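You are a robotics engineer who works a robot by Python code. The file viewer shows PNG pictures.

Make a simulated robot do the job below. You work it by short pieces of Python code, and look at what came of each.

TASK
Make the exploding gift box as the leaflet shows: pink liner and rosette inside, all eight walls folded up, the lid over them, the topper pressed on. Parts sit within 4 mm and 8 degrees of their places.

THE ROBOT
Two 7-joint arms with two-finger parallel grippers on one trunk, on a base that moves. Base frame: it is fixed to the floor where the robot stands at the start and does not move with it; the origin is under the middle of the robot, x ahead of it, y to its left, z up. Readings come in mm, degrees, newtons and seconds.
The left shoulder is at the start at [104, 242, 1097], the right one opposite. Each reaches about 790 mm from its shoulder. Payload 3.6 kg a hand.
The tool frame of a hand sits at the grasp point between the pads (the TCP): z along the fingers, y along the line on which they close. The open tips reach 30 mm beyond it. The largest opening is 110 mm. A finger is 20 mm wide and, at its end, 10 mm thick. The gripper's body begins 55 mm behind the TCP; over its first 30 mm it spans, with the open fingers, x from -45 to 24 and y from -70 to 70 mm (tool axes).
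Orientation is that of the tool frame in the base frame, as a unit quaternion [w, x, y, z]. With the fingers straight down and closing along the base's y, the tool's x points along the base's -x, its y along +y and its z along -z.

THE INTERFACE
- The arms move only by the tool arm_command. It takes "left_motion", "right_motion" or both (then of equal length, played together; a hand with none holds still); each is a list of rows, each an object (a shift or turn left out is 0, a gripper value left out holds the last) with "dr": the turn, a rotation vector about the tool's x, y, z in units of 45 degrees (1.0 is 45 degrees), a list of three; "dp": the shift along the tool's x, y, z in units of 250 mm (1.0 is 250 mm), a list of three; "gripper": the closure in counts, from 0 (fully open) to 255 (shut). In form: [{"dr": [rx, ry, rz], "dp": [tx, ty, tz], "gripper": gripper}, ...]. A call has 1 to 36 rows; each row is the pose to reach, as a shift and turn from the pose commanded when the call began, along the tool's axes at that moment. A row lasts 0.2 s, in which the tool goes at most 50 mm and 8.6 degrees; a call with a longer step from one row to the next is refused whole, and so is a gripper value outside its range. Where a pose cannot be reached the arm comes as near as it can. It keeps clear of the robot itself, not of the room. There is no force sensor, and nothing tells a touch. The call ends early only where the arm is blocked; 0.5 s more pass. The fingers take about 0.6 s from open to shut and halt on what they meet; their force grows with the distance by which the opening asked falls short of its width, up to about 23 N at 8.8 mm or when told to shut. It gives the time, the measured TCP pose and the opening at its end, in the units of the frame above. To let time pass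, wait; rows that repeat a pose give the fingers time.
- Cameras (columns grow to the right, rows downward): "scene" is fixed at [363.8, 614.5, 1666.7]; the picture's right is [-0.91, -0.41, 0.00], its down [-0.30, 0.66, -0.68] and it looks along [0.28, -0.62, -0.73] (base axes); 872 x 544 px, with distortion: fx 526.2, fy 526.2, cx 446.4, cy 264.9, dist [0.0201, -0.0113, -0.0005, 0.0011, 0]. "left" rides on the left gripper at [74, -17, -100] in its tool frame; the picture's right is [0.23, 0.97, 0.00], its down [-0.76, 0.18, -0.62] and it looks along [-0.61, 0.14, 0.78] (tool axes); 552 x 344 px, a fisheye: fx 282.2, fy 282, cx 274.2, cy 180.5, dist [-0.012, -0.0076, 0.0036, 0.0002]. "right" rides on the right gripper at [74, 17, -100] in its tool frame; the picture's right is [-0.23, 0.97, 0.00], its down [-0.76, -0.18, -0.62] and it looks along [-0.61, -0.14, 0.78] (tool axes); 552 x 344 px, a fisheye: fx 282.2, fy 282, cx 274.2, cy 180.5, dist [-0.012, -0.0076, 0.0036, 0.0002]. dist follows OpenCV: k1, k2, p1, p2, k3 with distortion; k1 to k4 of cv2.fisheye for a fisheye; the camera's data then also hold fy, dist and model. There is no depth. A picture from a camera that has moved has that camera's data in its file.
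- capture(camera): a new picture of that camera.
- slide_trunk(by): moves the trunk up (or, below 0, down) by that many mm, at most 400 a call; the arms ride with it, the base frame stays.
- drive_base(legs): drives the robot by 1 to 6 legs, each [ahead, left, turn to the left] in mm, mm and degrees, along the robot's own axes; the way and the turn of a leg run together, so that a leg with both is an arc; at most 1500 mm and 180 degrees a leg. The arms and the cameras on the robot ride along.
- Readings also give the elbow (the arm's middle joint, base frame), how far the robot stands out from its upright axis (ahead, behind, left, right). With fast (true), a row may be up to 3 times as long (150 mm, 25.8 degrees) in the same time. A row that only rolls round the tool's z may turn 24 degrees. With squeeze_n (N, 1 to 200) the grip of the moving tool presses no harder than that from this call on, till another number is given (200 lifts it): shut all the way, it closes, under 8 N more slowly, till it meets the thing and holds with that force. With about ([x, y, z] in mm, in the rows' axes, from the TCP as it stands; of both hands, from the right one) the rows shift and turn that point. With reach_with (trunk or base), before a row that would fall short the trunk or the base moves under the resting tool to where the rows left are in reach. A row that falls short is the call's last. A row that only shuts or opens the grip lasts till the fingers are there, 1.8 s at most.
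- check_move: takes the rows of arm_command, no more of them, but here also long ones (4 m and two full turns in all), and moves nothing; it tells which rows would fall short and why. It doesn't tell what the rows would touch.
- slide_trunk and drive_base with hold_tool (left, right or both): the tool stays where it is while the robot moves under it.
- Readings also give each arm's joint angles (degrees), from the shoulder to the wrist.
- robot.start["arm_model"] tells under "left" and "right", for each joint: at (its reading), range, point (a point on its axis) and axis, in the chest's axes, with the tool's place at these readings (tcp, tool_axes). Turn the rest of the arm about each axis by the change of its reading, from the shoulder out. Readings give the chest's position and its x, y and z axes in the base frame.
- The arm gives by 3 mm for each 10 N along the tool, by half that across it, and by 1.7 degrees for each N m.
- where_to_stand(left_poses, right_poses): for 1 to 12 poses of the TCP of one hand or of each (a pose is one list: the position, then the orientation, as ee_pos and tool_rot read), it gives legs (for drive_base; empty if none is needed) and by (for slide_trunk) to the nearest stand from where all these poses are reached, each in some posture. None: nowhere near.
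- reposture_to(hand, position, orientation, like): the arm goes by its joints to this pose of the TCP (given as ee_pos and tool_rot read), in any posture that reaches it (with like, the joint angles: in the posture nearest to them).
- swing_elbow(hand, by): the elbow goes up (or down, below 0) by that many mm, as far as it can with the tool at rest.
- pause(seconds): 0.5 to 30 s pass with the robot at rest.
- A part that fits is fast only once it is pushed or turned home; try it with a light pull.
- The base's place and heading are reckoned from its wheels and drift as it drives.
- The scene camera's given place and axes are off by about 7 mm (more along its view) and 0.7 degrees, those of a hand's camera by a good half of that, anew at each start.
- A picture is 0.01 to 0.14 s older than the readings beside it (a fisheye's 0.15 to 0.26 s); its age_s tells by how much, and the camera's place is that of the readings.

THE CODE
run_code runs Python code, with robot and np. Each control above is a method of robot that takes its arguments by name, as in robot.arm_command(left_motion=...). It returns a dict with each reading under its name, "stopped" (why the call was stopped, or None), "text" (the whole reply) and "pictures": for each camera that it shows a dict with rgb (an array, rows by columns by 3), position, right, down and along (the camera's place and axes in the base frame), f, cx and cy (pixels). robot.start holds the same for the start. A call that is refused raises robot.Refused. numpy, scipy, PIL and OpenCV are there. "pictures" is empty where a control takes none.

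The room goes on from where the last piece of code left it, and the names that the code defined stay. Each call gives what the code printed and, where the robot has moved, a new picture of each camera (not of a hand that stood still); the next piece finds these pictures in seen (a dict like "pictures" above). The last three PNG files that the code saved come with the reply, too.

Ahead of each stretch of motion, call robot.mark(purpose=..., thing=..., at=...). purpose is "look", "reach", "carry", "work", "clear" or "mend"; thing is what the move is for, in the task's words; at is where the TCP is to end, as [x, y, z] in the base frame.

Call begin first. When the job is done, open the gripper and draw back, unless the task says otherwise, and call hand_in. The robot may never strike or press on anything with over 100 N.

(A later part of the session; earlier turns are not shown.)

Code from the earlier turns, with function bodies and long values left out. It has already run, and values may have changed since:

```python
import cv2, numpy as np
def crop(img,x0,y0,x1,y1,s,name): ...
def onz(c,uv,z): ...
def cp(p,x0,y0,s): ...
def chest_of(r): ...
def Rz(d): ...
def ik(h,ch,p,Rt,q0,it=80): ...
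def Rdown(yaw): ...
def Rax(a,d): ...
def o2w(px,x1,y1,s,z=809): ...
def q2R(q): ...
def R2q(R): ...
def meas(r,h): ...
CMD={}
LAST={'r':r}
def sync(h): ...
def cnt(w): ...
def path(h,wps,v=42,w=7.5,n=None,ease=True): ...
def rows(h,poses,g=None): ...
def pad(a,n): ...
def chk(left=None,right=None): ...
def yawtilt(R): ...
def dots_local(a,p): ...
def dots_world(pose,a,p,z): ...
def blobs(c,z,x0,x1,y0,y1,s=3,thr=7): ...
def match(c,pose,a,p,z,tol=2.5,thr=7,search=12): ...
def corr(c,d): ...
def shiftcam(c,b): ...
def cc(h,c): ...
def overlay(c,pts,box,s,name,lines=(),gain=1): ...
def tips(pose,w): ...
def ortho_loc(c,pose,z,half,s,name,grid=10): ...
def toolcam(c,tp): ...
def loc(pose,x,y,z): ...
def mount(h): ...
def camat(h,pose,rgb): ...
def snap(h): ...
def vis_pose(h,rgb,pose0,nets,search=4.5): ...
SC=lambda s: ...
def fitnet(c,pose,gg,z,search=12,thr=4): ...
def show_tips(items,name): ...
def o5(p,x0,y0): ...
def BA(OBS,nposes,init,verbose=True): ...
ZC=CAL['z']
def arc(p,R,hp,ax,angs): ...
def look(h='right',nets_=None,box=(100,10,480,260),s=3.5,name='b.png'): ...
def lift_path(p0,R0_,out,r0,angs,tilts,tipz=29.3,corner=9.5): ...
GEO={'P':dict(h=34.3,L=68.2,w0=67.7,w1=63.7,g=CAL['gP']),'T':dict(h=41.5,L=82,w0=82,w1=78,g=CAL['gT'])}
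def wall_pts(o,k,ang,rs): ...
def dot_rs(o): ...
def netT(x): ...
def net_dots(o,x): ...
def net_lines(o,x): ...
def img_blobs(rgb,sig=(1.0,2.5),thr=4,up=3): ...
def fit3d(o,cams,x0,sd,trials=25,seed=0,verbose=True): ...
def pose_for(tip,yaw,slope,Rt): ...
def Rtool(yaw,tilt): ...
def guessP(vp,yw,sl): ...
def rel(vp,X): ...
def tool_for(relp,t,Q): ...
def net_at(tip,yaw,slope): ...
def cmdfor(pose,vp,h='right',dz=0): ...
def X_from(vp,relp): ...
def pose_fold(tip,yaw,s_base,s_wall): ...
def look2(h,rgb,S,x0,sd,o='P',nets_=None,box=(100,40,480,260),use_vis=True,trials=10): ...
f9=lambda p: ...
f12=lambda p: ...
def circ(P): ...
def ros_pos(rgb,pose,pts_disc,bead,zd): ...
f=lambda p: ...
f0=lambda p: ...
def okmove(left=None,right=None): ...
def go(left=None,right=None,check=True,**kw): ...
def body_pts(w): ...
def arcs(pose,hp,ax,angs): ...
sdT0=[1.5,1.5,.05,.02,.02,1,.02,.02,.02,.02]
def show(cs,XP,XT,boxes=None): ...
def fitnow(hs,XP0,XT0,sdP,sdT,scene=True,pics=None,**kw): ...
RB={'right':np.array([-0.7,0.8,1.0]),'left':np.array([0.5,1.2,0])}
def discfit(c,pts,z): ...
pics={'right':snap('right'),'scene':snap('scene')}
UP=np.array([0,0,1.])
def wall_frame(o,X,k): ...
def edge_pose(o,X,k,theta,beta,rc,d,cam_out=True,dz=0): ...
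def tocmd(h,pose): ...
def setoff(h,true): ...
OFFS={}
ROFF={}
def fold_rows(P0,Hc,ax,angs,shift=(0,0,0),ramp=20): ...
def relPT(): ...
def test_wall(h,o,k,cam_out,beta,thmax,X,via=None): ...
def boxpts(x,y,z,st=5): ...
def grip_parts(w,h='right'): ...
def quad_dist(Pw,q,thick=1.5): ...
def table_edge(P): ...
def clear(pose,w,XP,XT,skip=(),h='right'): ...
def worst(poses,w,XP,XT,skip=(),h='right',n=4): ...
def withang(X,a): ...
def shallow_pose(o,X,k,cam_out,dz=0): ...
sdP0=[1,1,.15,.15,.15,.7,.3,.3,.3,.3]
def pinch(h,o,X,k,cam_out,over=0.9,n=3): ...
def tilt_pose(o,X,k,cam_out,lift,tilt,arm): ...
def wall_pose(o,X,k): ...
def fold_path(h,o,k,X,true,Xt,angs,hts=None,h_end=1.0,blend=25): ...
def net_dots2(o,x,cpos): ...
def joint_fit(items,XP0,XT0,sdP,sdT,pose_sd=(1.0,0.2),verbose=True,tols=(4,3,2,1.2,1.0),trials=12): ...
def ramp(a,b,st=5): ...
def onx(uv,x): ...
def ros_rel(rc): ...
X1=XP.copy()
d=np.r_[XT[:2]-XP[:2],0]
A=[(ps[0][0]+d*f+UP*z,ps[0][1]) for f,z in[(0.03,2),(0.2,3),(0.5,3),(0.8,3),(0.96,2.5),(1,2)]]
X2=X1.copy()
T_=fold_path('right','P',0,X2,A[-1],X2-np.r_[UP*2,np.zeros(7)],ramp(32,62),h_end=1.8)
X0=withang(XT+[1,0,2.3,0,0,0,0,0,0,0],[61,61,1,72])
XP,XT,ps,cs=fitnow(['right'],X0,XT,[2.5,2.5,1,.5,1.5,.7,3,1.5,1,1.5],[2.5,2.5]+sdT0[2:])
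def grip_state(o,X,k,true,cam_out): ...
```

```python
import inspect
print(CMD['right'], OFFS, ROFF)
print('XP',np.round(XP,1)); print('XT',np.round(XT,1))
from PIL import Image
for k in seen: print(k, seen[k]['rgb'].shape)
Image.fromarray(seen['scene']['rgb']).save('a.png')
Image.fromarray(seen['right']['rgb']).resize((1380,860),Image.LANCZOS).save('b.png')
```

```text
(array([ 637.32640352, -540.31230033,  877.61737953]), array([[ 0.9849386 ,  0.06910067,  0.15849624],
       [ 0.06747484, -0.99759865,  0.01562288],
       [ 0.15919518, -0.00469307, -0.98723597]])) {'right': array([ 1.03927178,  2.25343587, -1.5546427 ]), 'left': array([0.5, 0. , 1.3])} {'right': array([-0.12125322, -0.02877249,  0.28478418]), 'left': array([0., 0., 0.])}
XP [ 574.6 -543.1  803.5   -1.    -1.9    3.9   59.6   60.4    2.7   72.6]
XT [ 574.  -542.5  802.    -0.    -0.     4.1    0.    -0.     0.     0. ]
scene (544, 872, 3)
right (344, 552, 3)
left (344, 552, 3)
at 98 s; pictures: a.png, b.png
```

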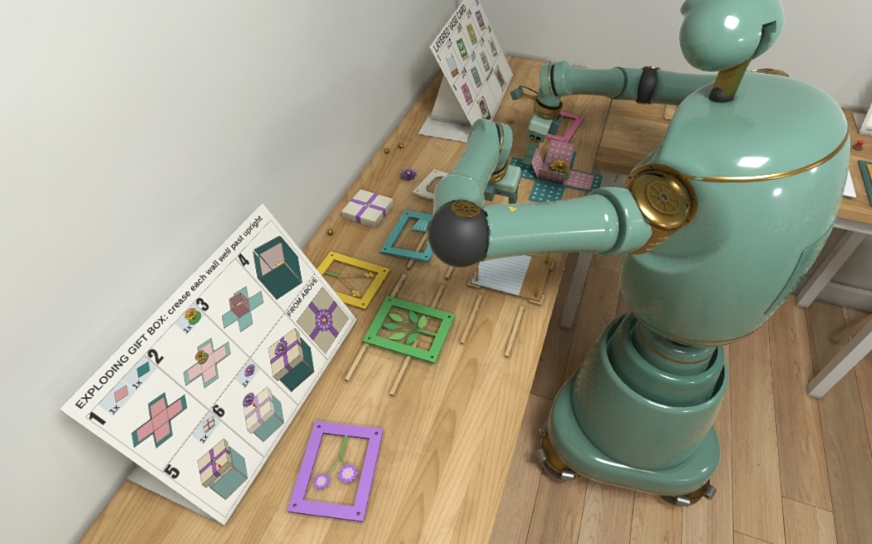

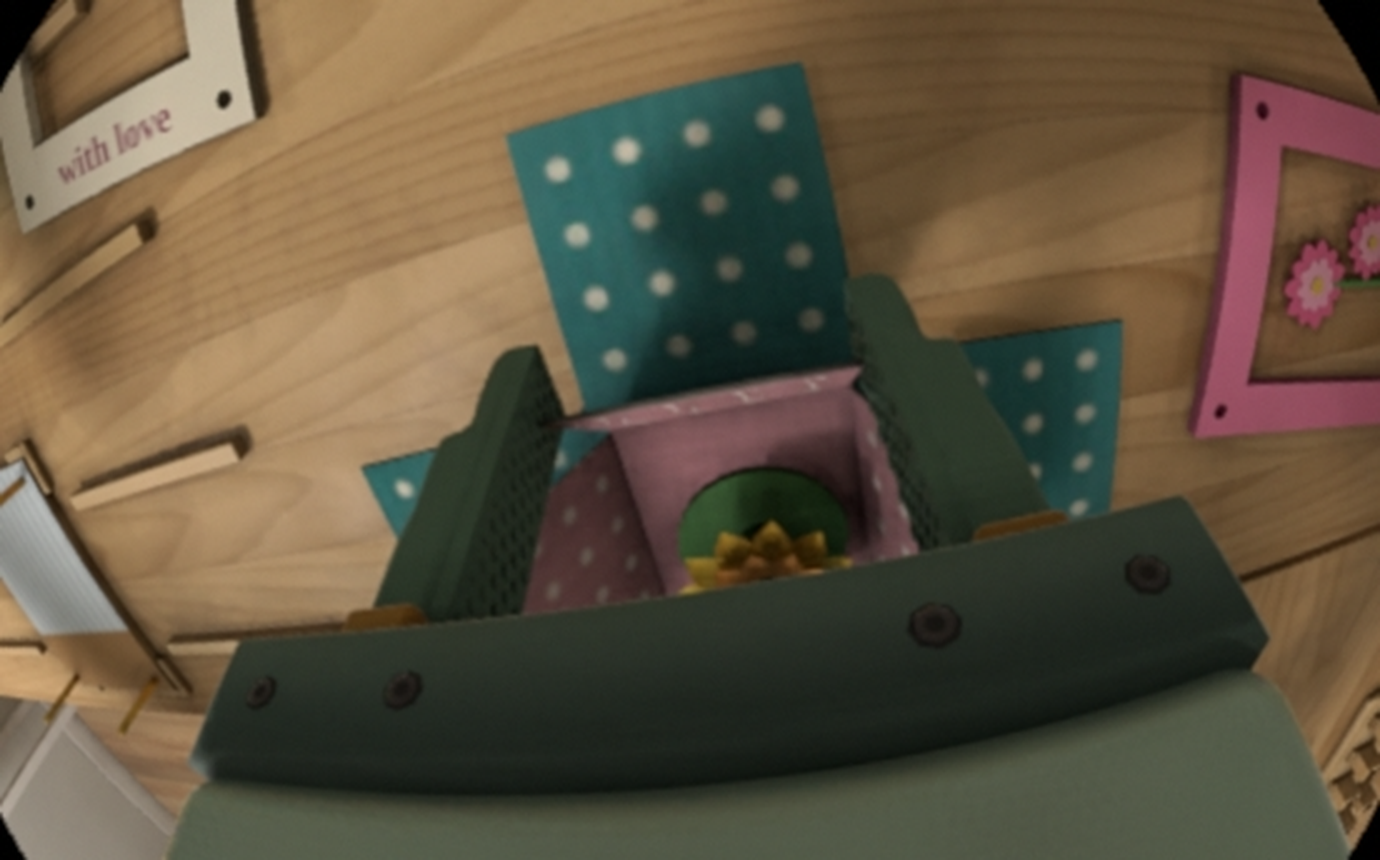

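```python
print(GEO, sdT0, sdP0, RB)
print(ps)
grip_state('P',XP,0,ps[0],True)
```

```text
{'P': {'h': 34.3, 'L': 68.2, 'w0': 67.7, 'w1': 63.7, 'g': array([45.96091507, 15.25587523])}, 'T': {'h': 41.5, 'L': 82, 'w0': 82, 'w1': 78, 'g': array([55.12757028, 18.48650033])}} [1.5, 1.5, 0.05, 0.02, 0.02, 1, 0.02, 0.02, 0.02, 0.02] [1, 1, 0.15, 0.15, 0.15, 0.7, 0.3, 0.3, 0.3, 0.3] {'right': array([-0.7,  0.8,  1. ]), 'left': array([0.5, 1.2, 0. ])}
[(array([ 638.57151196, -538.60393281,  875.31515941]), array([[ 0.98549726,  0.06523501,  0.15665102],
       [ 0.06371597, -0.99785974,  0.01470448],
       [ 0.15727499, -0.00451005, -0.98754455]]))]
corner r,s,n [47.3 -0.4 -2.9] beta 52.4 hinge height 1.2
at 98 s; pictures: none, as the robot has not moved
```

```python
setoff('right',ps[0])
Xc=XP.copy(); Xc[:2]=XT[:2]; Xc[5]=XT[5]
H0,Q0=wall_pose('P',XP,0); a0=np.degrees(np.arctan2(Q0[2,0],Q0[2,2])); print(a0)
full=fold_path('right','P',0,XP,ps[0],Xc,ramp(a0,98,5),h_end=1.0)
for p,a in list(zip(full,ramp(a0,98,5)))[::2]: print(round(a),worst([p],63.5,XP,XT,skip=[('P',0)]))
angs=ramp(a0,78,5)
P=[tocmd('right',p) for p in fold_path('right','P',0,XP,ps[0],Xc,angs,h_end=1.0)]
robot.mark(purpose='work',thing='far wall of the pink liner',at=[float(x) for x in full[-1][0]])
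r=go(right=P)
```

```text
off right [ 1.2  1.7 -2.3] [-0.02  0.11 -0.22]
61.49922162471054
63 [('finger-P3', (23.4, 0)), ('finger-P1', (30.0, 0)), ('finger-ros', (39.6, 0)), ('finger-table', (43.0, 0))]
70 [('finger-P3', (15.1, 0)), ('finger-P1', (26.0, 0)), ('finger-ros', (35.5, 0)), ('finger-table', (45.3, 0))]
81 [('finger-P3', (6.8, 0)), ('finger-P1', (21.2, 0)), ('finger-ros', (30.0, 0)), ('finger-table', (47.5, 0))]
91 [('finger-P3', (5.7, 0)), ('finger-P1', (18.2, 0)), ('finger-ros', (24.9, 0)), ('body-P3', (39.2, 0))]
97 [('finger-P3', (4.9, 0)), ('finger-P1', (17.7, 0)), ('finger-ros', (22.0, 0)), ('body-P3', (32.6, 0))]
right t 99.6 pos [ 617.7 -540.8  880.8] err [ 2.   1.3 -2.2] rot err [-0.  -0.1 -0.5] w 63.5 q [69.5, 32.9, -61.7, 121.3, 87.5, -115.5, -90.8] elb [372.6, -769.8, 961.6]
at 100 s; pictures: scene, right
```

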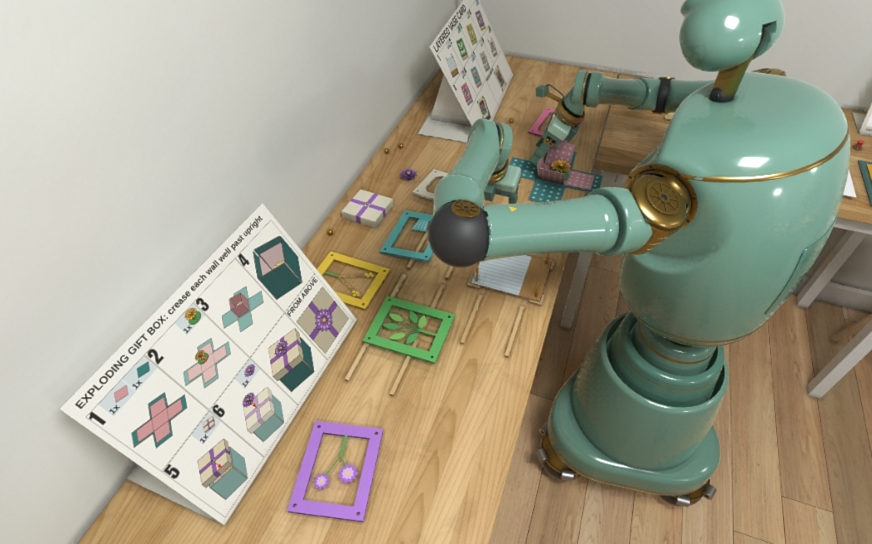

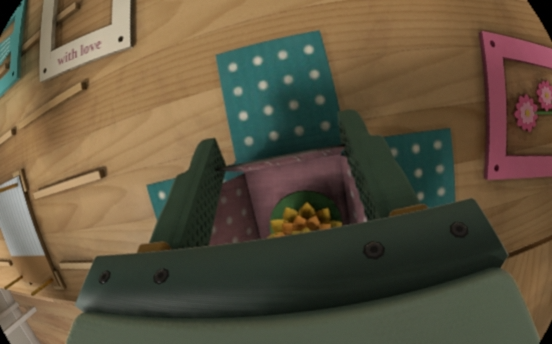

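```python
X0=XP.copy(); X0[6]=76
XP1,XT1,ps1,cs1=fitnow(['right'],X0,XT,[2,2,1,1.5,1.5,1.5,4,1,1,1],[.7,.7,.05,.02,.02,.5,.02,.02,.02,.02])
print(XP1.round(1),XT1.round(1)); grip_state('P',XP1,0,ps1[0],True)
```

```text
P [573.4, -542.2, 803.8, -0.2, -1.7, 4.2, 73.3, 60.8, 2.7, 72.9] 
T [574.0, -542.4, 802.0, -0.0, -0.0, 4.1, 0.0, -0.0, 0.0, 0.0] 
hand corr [-1.19, -0.07, -1.18, -0.03, -0.11, 0.07] score 78.6 [[0, 7, 0, 4, 16, 1, 0, 7], [1, 4, 16, 13, 12, 15, 4, 0]]
right true [ 615.8 -540.1  880.6] [-175.92   25.68    2.72] true-cmd [ 0.1  2.1 -2.4]
[ 5.734e+02 -5.422e+02  8.038e+02 -2.000e-01 -1.700e+00  4.200e+00
  7.330e+01  6.080e+01  2.700e+00  7.290e+01] [ 574.  -542.4  802.    -0.    -0.     4.1    0.    -0.     0.     0. ]
corner r,s,n [46.9 -0.6 -0.2] beta 49.2 hinge height 1.4
at 100 s; pictures: b.png, a.png
```

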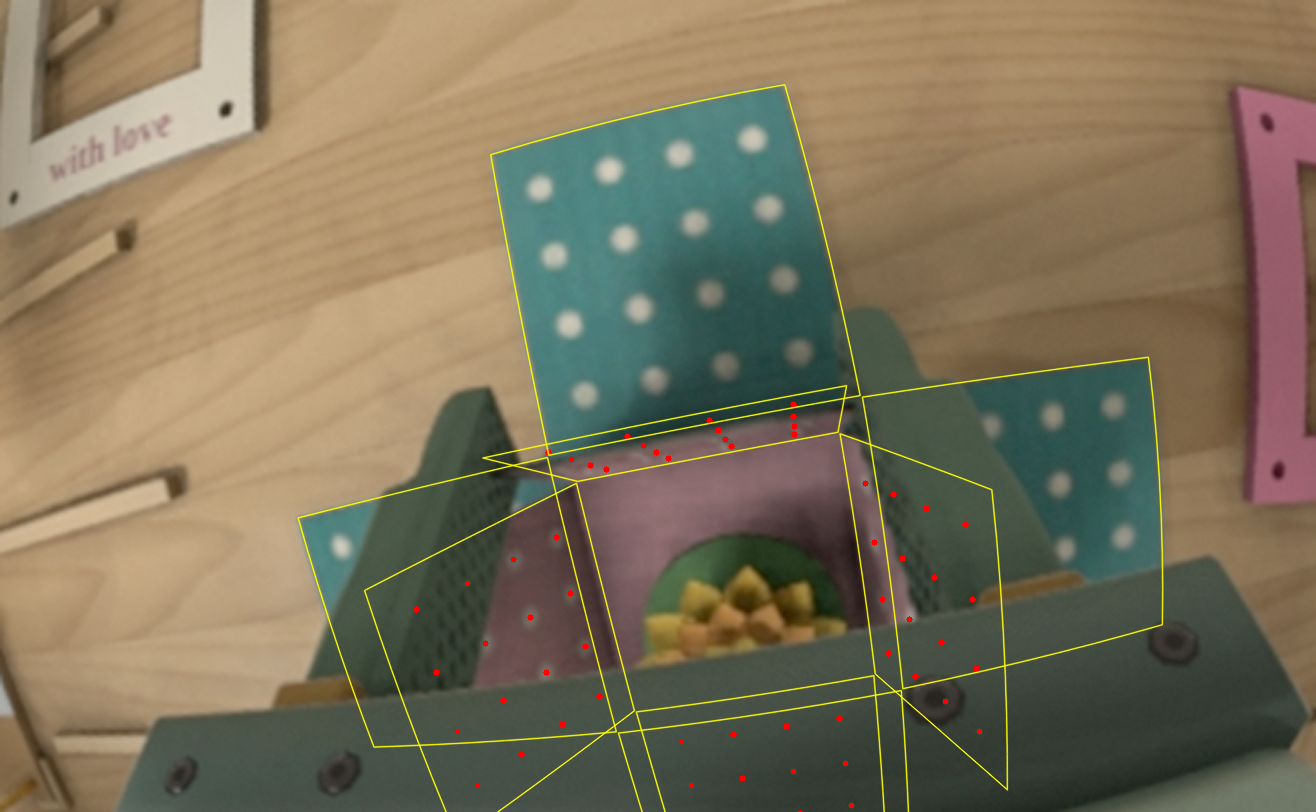

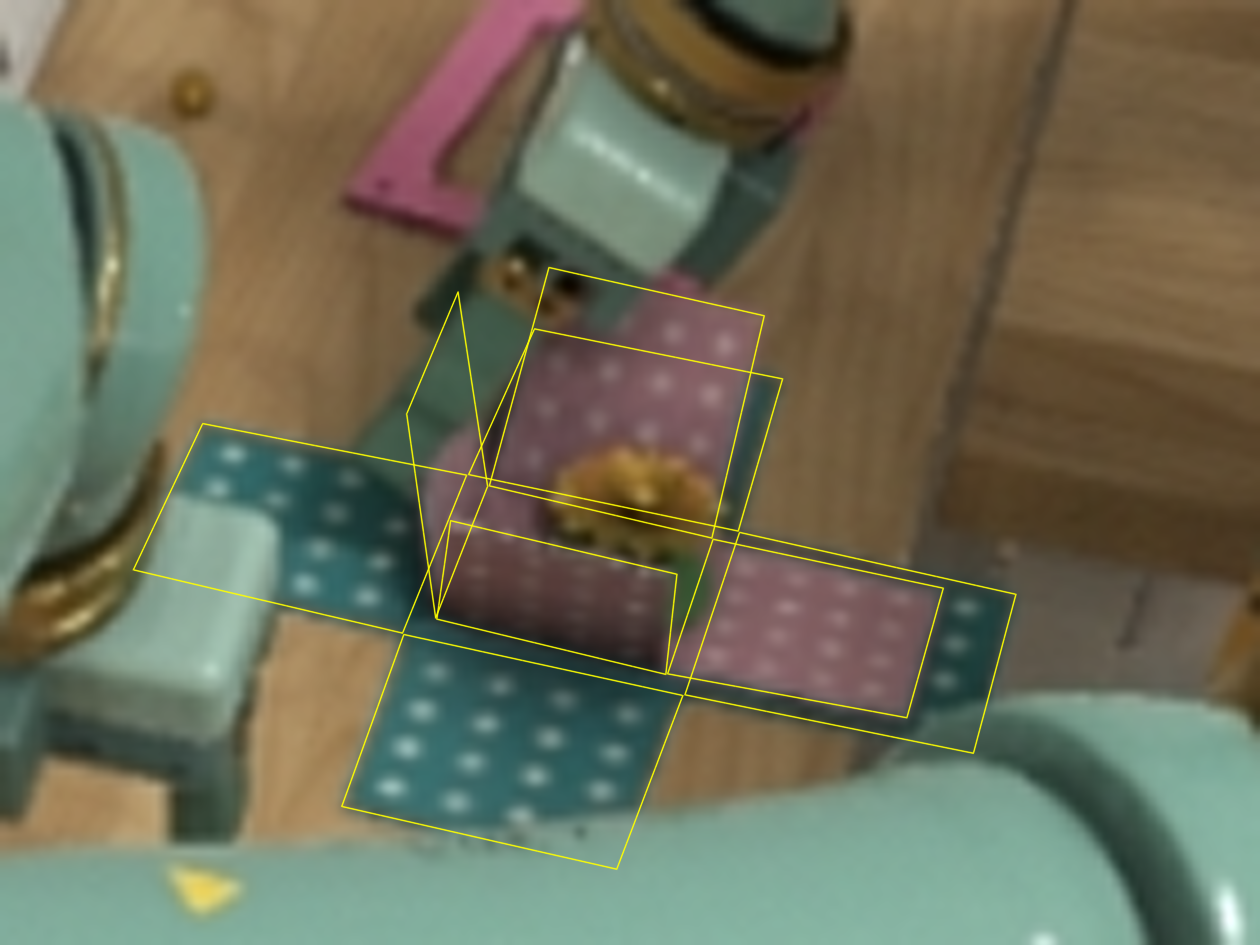

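```python
angs=ramp(78,98,5)
P=[tocmd('right',p) for p in fold_path('right','P',0,XP,ps[0],Xc,angs,h_end=1.0,blend=5)]
r=go(right=P)
```

```text
right t 101.4 pos [ 591.7 -542.8  878.4] err [ 2.6  1.3 -3. ] rot err [-0.1 -0.1 -0.4] w 63.5 q [54.7, 40.8, -59.3, 136.6, 55.0, -100.0, -96.1] elb [300.4, -788.1, 920.4]
at 101 s; pictures: scene, right
```

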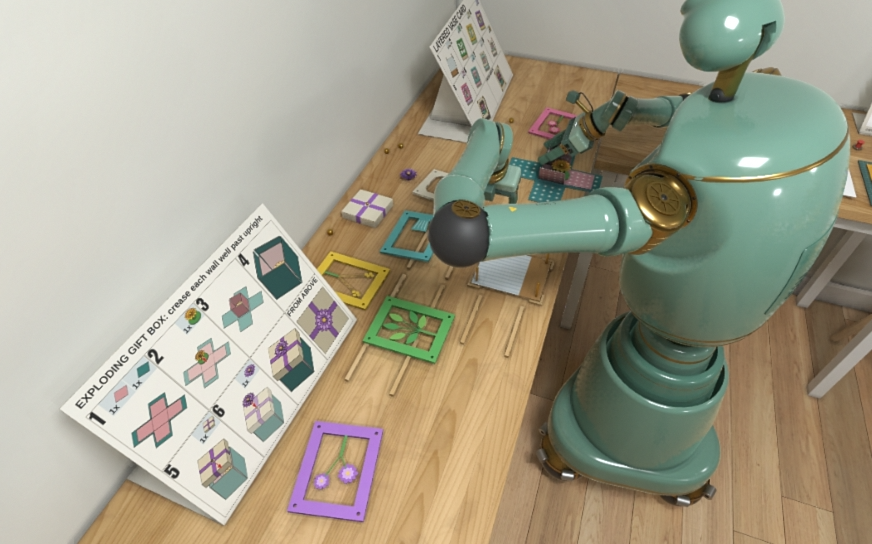

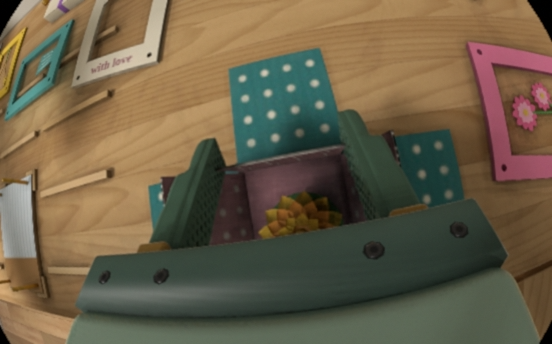

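```python
X0=XP1.copy(); X0[6]=97
XP1,XT1,ps1,cs1=fitnow(['right'],X0,XT1,[2,2,1,1.5,1.5,1.5,1.5,1,1,1],[.7,.7,.05,.02,.02,.5,.02,.02,.02,.02])
np.set_printoptions(suppress=True)
print(XP1.round(1),XT1.round(1)); grip_state('P',XP1,0,ps1[0],True)
```

```text
P [573.3, -542.3, 805.0, -1.4, -1.9, 4.4, 97.0, 62.7, 2.3, 73.3] 
T [574.5, -542.3, 802.0, -0.0, -0.0, 4.2, 0.0, -0.0, 0.0, 0.0] 
hand corr [-0.93, -0.13, 0.07, 0.04, 0.24, -0.0] score 71.7 [[0, 6, 0, 2, 16, 1, 0, 6], [0, 5, 16, 2, 13, 15, 4, 0]]
right true [ 590.1 -542.1  879.5] [-175.5    45.24    3.93] true-cmd [ 1.   1.9 -1.9]
[ 573.3 -542.3  805.    -1.4   -1.9    4.4   97.    62.7    2.3   73.3] [ 574.5 -542.3  802.    -0.    -0.     4.2    0.    -0.     0.     0. ]
corner r,s,n [46.  -1.7 -3.8] beta 53.4 hinge height 2.6
at 101 s; pictures: b.png, a.png
```

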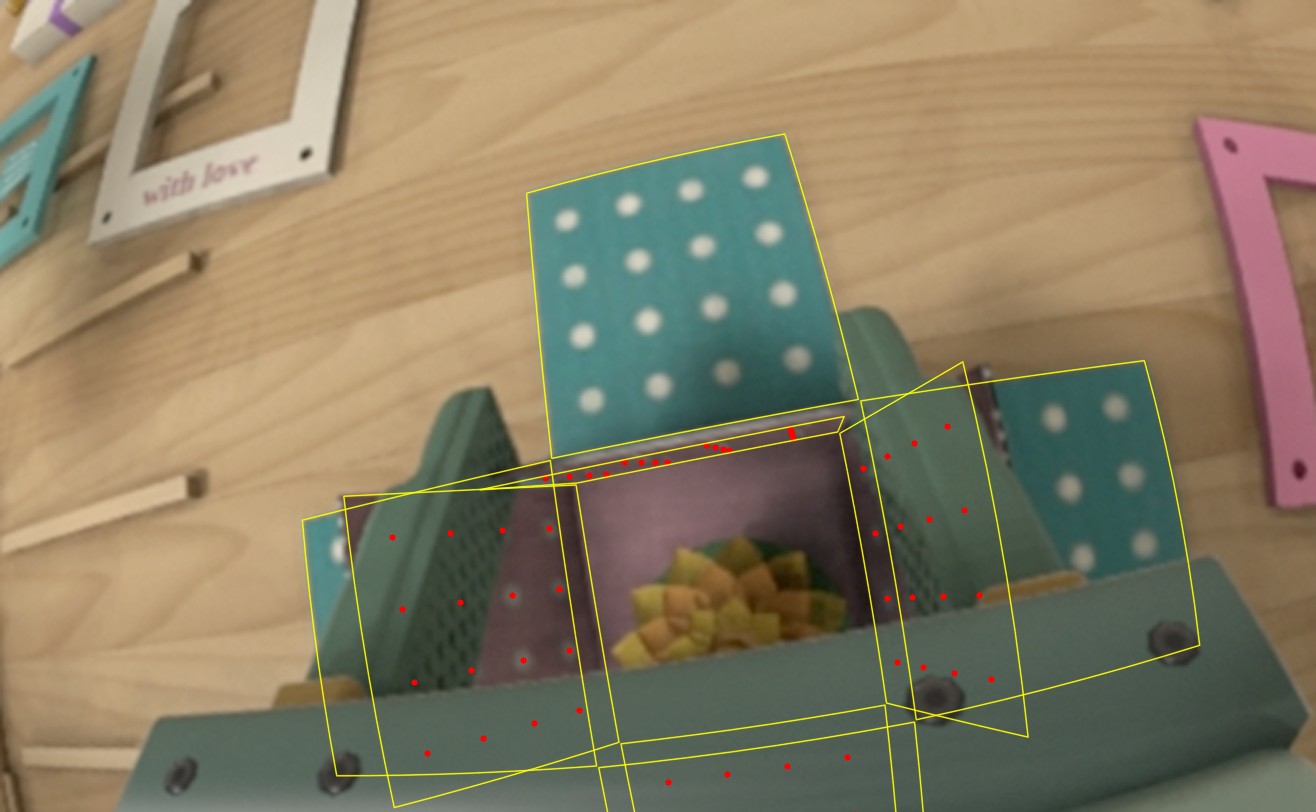

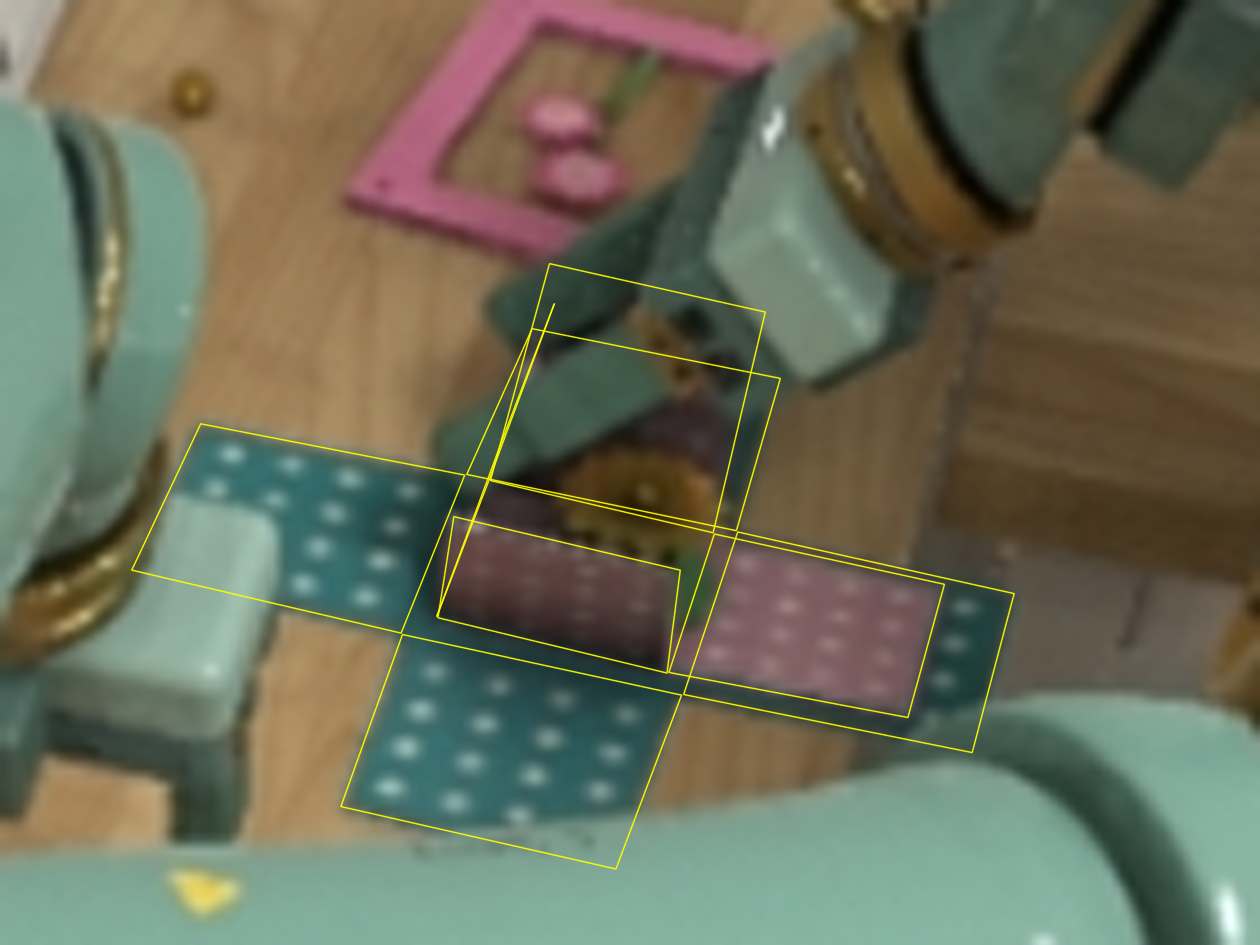

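```python
XT=XT1.copy(); XT[:2]=[574.2,-542.4]; XP=XP1.copy(); XP[7]=61.5; XP[9]=73
setoff('right',ps1[0])
Xc=XP.copy(); Xc[:2]=XT[:2]; Xc[5]=XT[5]
angs=ramp(98.8,71,7)
PT=fold_path('right','P',0,XP,ps1[0],Xc,angs,h_end=0.8,blend=25)
P=[tocmd('right',p) for p in PT]
robot.mark(purpose='clear',thing='far wall of the pink liner',at=[float(x) for x in PT[-1][0]])
r=go(right=P+[P[-1]]*2,gr=[None]*len(P)+[cnt(76)]*2) if False else None
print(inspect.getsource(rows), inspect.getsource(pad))
Xn=Xc.copy(); Xn[2:5]=[803.5,0,0]; Xn[6]=63; Xn[8]=0
ex=Rz(XT[5])[:,0]; ey=Rz(XT[5])[:,1]; C0=np.array([XT[0],XT[1],0])
Rv=Rdown(184.1)
up=(PT[-1][0]+[-6,0,34],Rax(ey,-12)@Rv)
hov=(C0+ex*(-58)-ey*1+[0,0,803.5+29.3+30],Rv)
mid=(C0+ex*(-40)+[0,0,803.5+29.3+62],Rv)
print(yawtilt(PT[-1][1]),yawtilt(up[1]))
for p,w in((PT[-1],76),(up,76),(((up[0]+mid[0])/2,Rv),60),(mid,40),(hov,5)): print(p[0].round(),worst([p],w,Xn,XT))
```

```text
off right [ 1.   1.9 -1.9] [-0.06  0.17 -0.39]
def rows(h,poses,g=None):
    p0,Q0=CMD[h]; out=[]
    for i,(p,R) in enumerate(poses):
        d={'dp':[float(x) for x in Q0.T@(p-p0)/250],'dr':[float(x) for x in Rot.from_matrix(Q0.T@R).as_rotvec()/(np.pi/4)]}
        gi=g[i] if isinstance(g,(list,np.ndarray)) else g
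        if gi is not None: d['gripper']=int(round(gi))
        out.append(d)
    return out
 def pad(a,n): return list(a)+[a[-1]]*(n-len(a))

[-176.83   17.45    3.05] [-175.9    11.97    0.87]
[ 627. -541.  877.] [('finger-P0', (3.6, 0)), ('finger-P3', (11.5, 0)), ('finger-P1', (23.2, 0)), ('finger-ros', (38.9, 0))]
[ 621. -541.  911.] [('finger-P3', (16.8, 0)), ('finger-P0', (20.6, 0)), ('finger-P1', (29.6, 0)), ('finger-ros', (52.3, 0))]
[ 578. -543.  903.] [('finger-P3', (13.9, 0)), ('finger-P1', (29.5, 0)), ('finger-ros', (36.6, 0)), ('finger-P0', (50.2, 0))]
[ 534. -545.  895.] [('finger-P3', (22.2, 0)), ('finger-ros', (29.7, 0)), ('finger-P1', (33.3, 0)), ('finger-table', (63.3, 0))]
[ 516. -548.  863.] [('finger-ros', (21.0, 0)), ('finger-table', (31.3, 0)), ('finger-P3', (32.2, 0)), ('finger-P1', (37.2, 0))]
at 101 s; pictures: none, as the robot has not moved
```

```python
r=go(right=P+[P[-1]]*2,gr=[None]*len(P)+[cnt(76)]*2)
robot.mark(purpose='mend',thing='rosette',at=[float(x) for x in hov[0]])
Q=path('right',[tocmd('right',p) for p in (up,mid,hov)],v=30,w=6)
n=len(Q); g=[cnt(76)]*3+[cnt(4)]*(n-3)
r=go(right=Q,gr=g,squeeze_n=200); print(n)
```

```text
right t 103.5 pos [ 627.9 -543.5  876.1] err [ 1.5 -0.2 -3.1] rot err [ 0.1  0.1 -0.2] w 76.5 q [73.6, 30.2, -63.1, 113.1, 97.3, -118.1, -90.9] elb [390.9, -761.7, 973.7]
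right t 105.2 pos [ 517.2 -548.6  861.8] err [ 1.8  1.  -2.9] rot err [ 0.2 -0.1 -0.3] w 4.0 q [79.8, 38.4, -74.4, 125.9, 119.3, -125.4, -74.9] elb [367.3, -797.6, 1004.5]
7
at 105 s; pictures: scene, right
```

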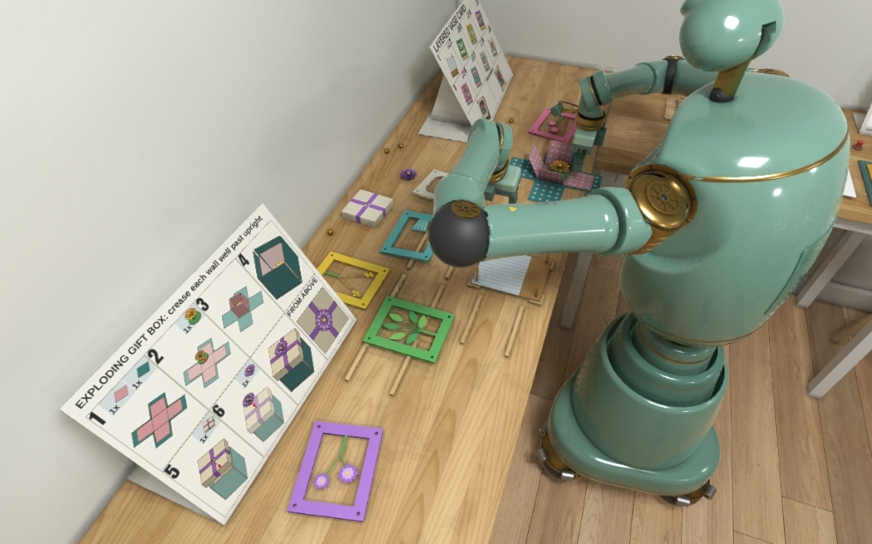

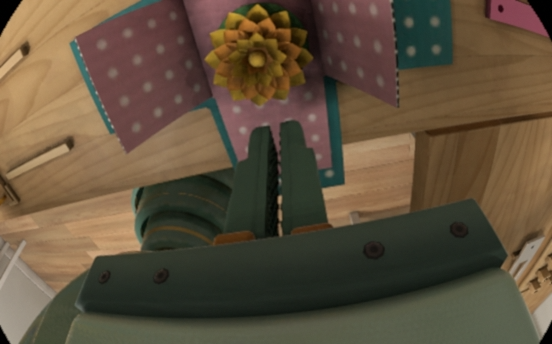

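```python
XP1,XT1,ps1,cs1=fitnow(['right'],Xn,XT,[2,2,.15,.15,.15,1.5,3,2,.3,2],[1,1,.05,.02,.02,.7,.02,.02,.02,.02])
crop(seen['right']['rgb'],180,0,350,150,7,'c.png')
```

```text
P [573.3, -541.6, 803.2, -0.5, 0.0, 2.8, 60.8, 60.2, 1.1, 71.2] 
T [574.5, -542.3, 802.0, -0.0, -0.0, 3.6, 0.0, -0.0, 0.0, 0.0] 
hand corr [3.42, 0.58, 6.78, 0.02, -0.08, 0.03] score 89.8 [[0, 16, 7, 12, 0, 0, 2, 4], [14, 3, 16, 13, 9, 15, 4, 0]]
right true [ 519.9 -547.2  869.6] [-175.72    0.3     0.25] true-cmd [4.5 2.3 4.9]
at 105 s; pictures: b.png, a.png, c.png
```

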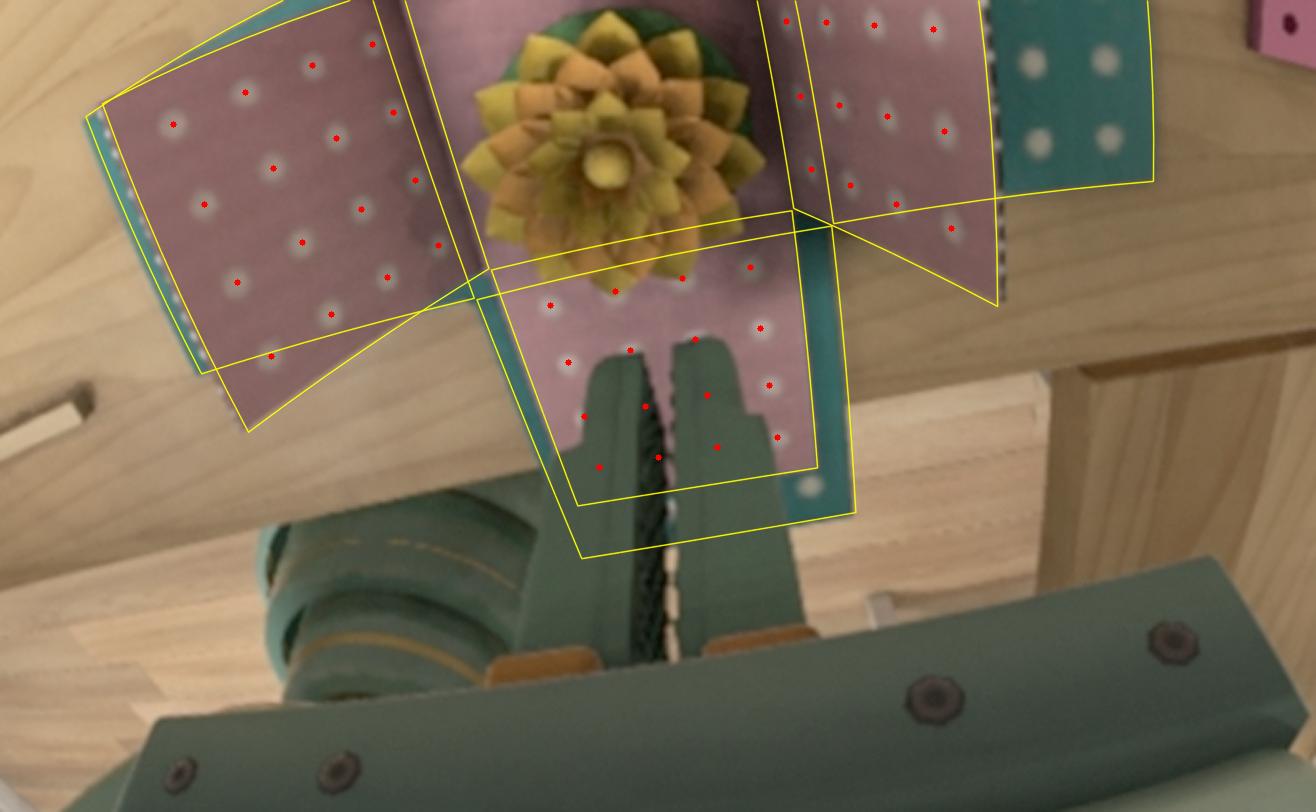

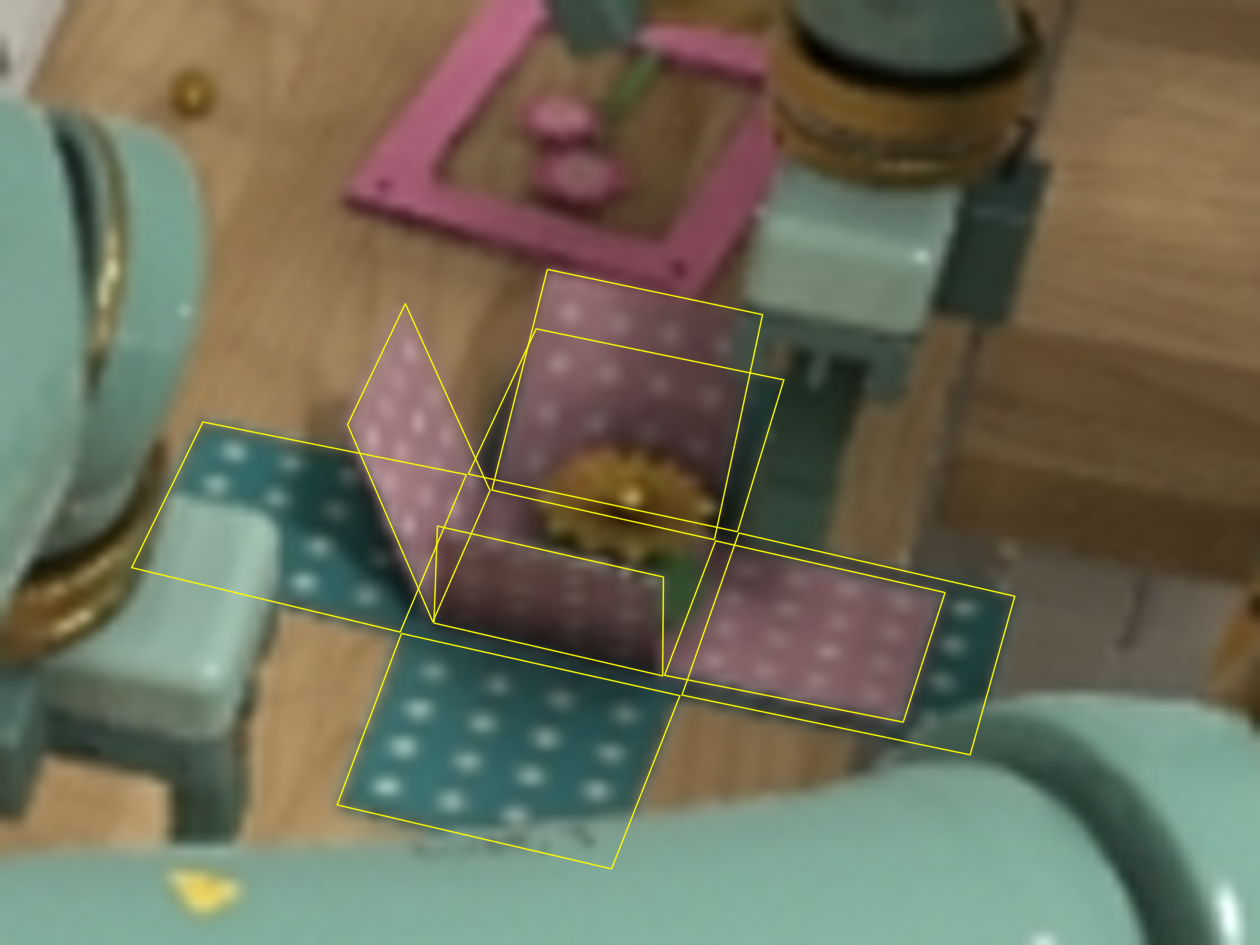

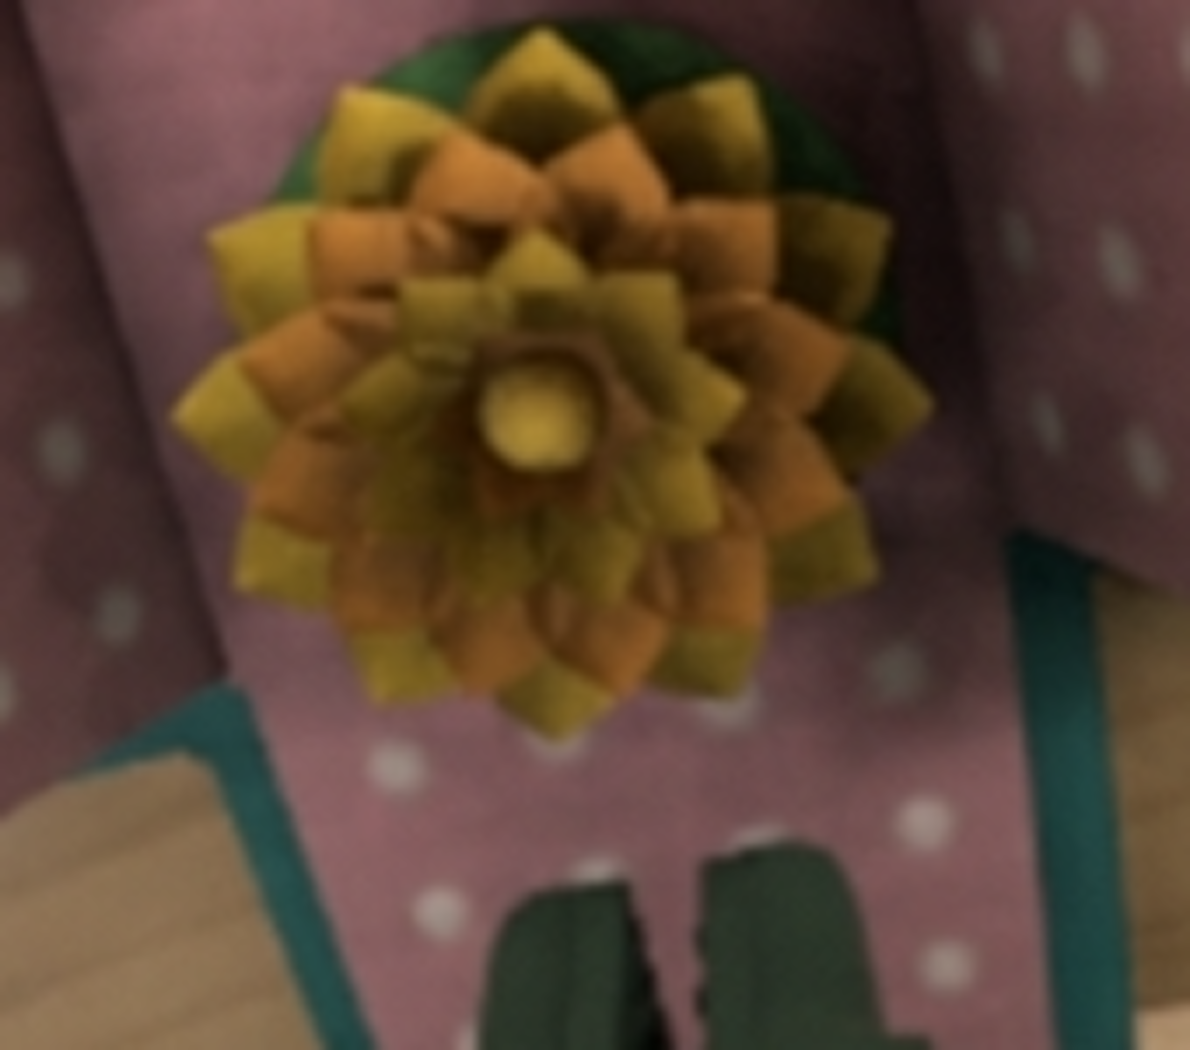

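```python
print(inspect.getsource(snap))
rr=robot.capture(camera='right'); print(rr['pictures']['right'].get('age_s'), meas(rr,'right')[0], seen['right'].get('age_s'))
rs=robot.capture(camera='scene')
pics={'right':rr['pictures']['right'],'scene':rs['pictures']['scene']}
print(np.abs(pics['right']['rgb'].astype(float)-seen['right']['rgb']).mean())
LAST['r']=rr
XP1,XT1,ps1,cs1=fitnow(['right'],Xn,XT,[2,2,.15,.15,.15,1.5,3,2,.3,2],[1,1,.05,.02,.02,.7,.02,.02,.02,.02],pics=pics)
crop(pics['right']['rgb'],180,0,350,150,7,'c.png')
```

```text
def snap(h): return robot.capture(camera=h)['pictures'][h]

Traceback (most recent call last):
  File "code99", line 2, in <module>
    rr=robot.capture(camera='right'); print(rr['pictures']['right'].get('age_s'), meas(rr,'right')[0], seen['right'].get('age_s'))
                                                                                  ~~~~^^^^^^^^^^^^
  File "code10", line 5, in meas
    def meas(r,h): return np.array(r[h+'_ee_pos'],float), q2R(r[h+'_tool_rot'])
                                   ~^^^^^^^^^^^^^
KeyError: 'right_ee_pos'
at 105 s; pictures: none, as the robot has not moved
```

```python
print(rr.keys(), rr['text'])
rs=robot.capture(camera='scene')
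pics={'right':rr['pictures']['right'],'scene':rs['pictures']['scene']}
print(pics['right']['position'], seen['right']['position'], pics['right'].get('age_s'), seen['right'].get('age_s'))
print(np.abs(pics['right']['rgb'].astype(float)-seen['right']['rgb']).mean())
XP1,XT1,ps1,cs1=fitnow(['right'],Xn,XT,[2,2,.15,.15,.15,1.5,3,2,.3,2],[1,1,.05,.02,.02,.7,.02,.02,.02,.02],pics=pics)
crop(pics['right']['rgb'],180,0,350,150,7,'c.png')
```

```text
dict_keys(['stopped', 'text', 'taken', 'pictures']) taken
[ 589.8 -561.5  963.2] [ 589.8 -561.5  963.2] 0.223 0.223
3.139592812605325
P [573.2, -541.7, 803.2, -0.5, 0.0, 2.8, 60.7, 60.1, 1.1, 71.2] 
T [574.5, -542.2, 802.0, -0.0, -0.0, 3.7, 0.0, -0.0, 0.0, 0.0] 
hand corr [3.42, 0.58, 6.78, -0.01, -0.07, 0.04] score 89.8 [[0, 16, 7, 12, 0, 0, 2, 4], [13, 3, 16, 13, 9, 15, 4, 0]]
right true [ 519.9 -547.2  869.6] [-175.72    0.29    0.23] true-cmd [4.5 2.3 4.9]
at 105 s; pictures: b.png, a.png, c.png
```

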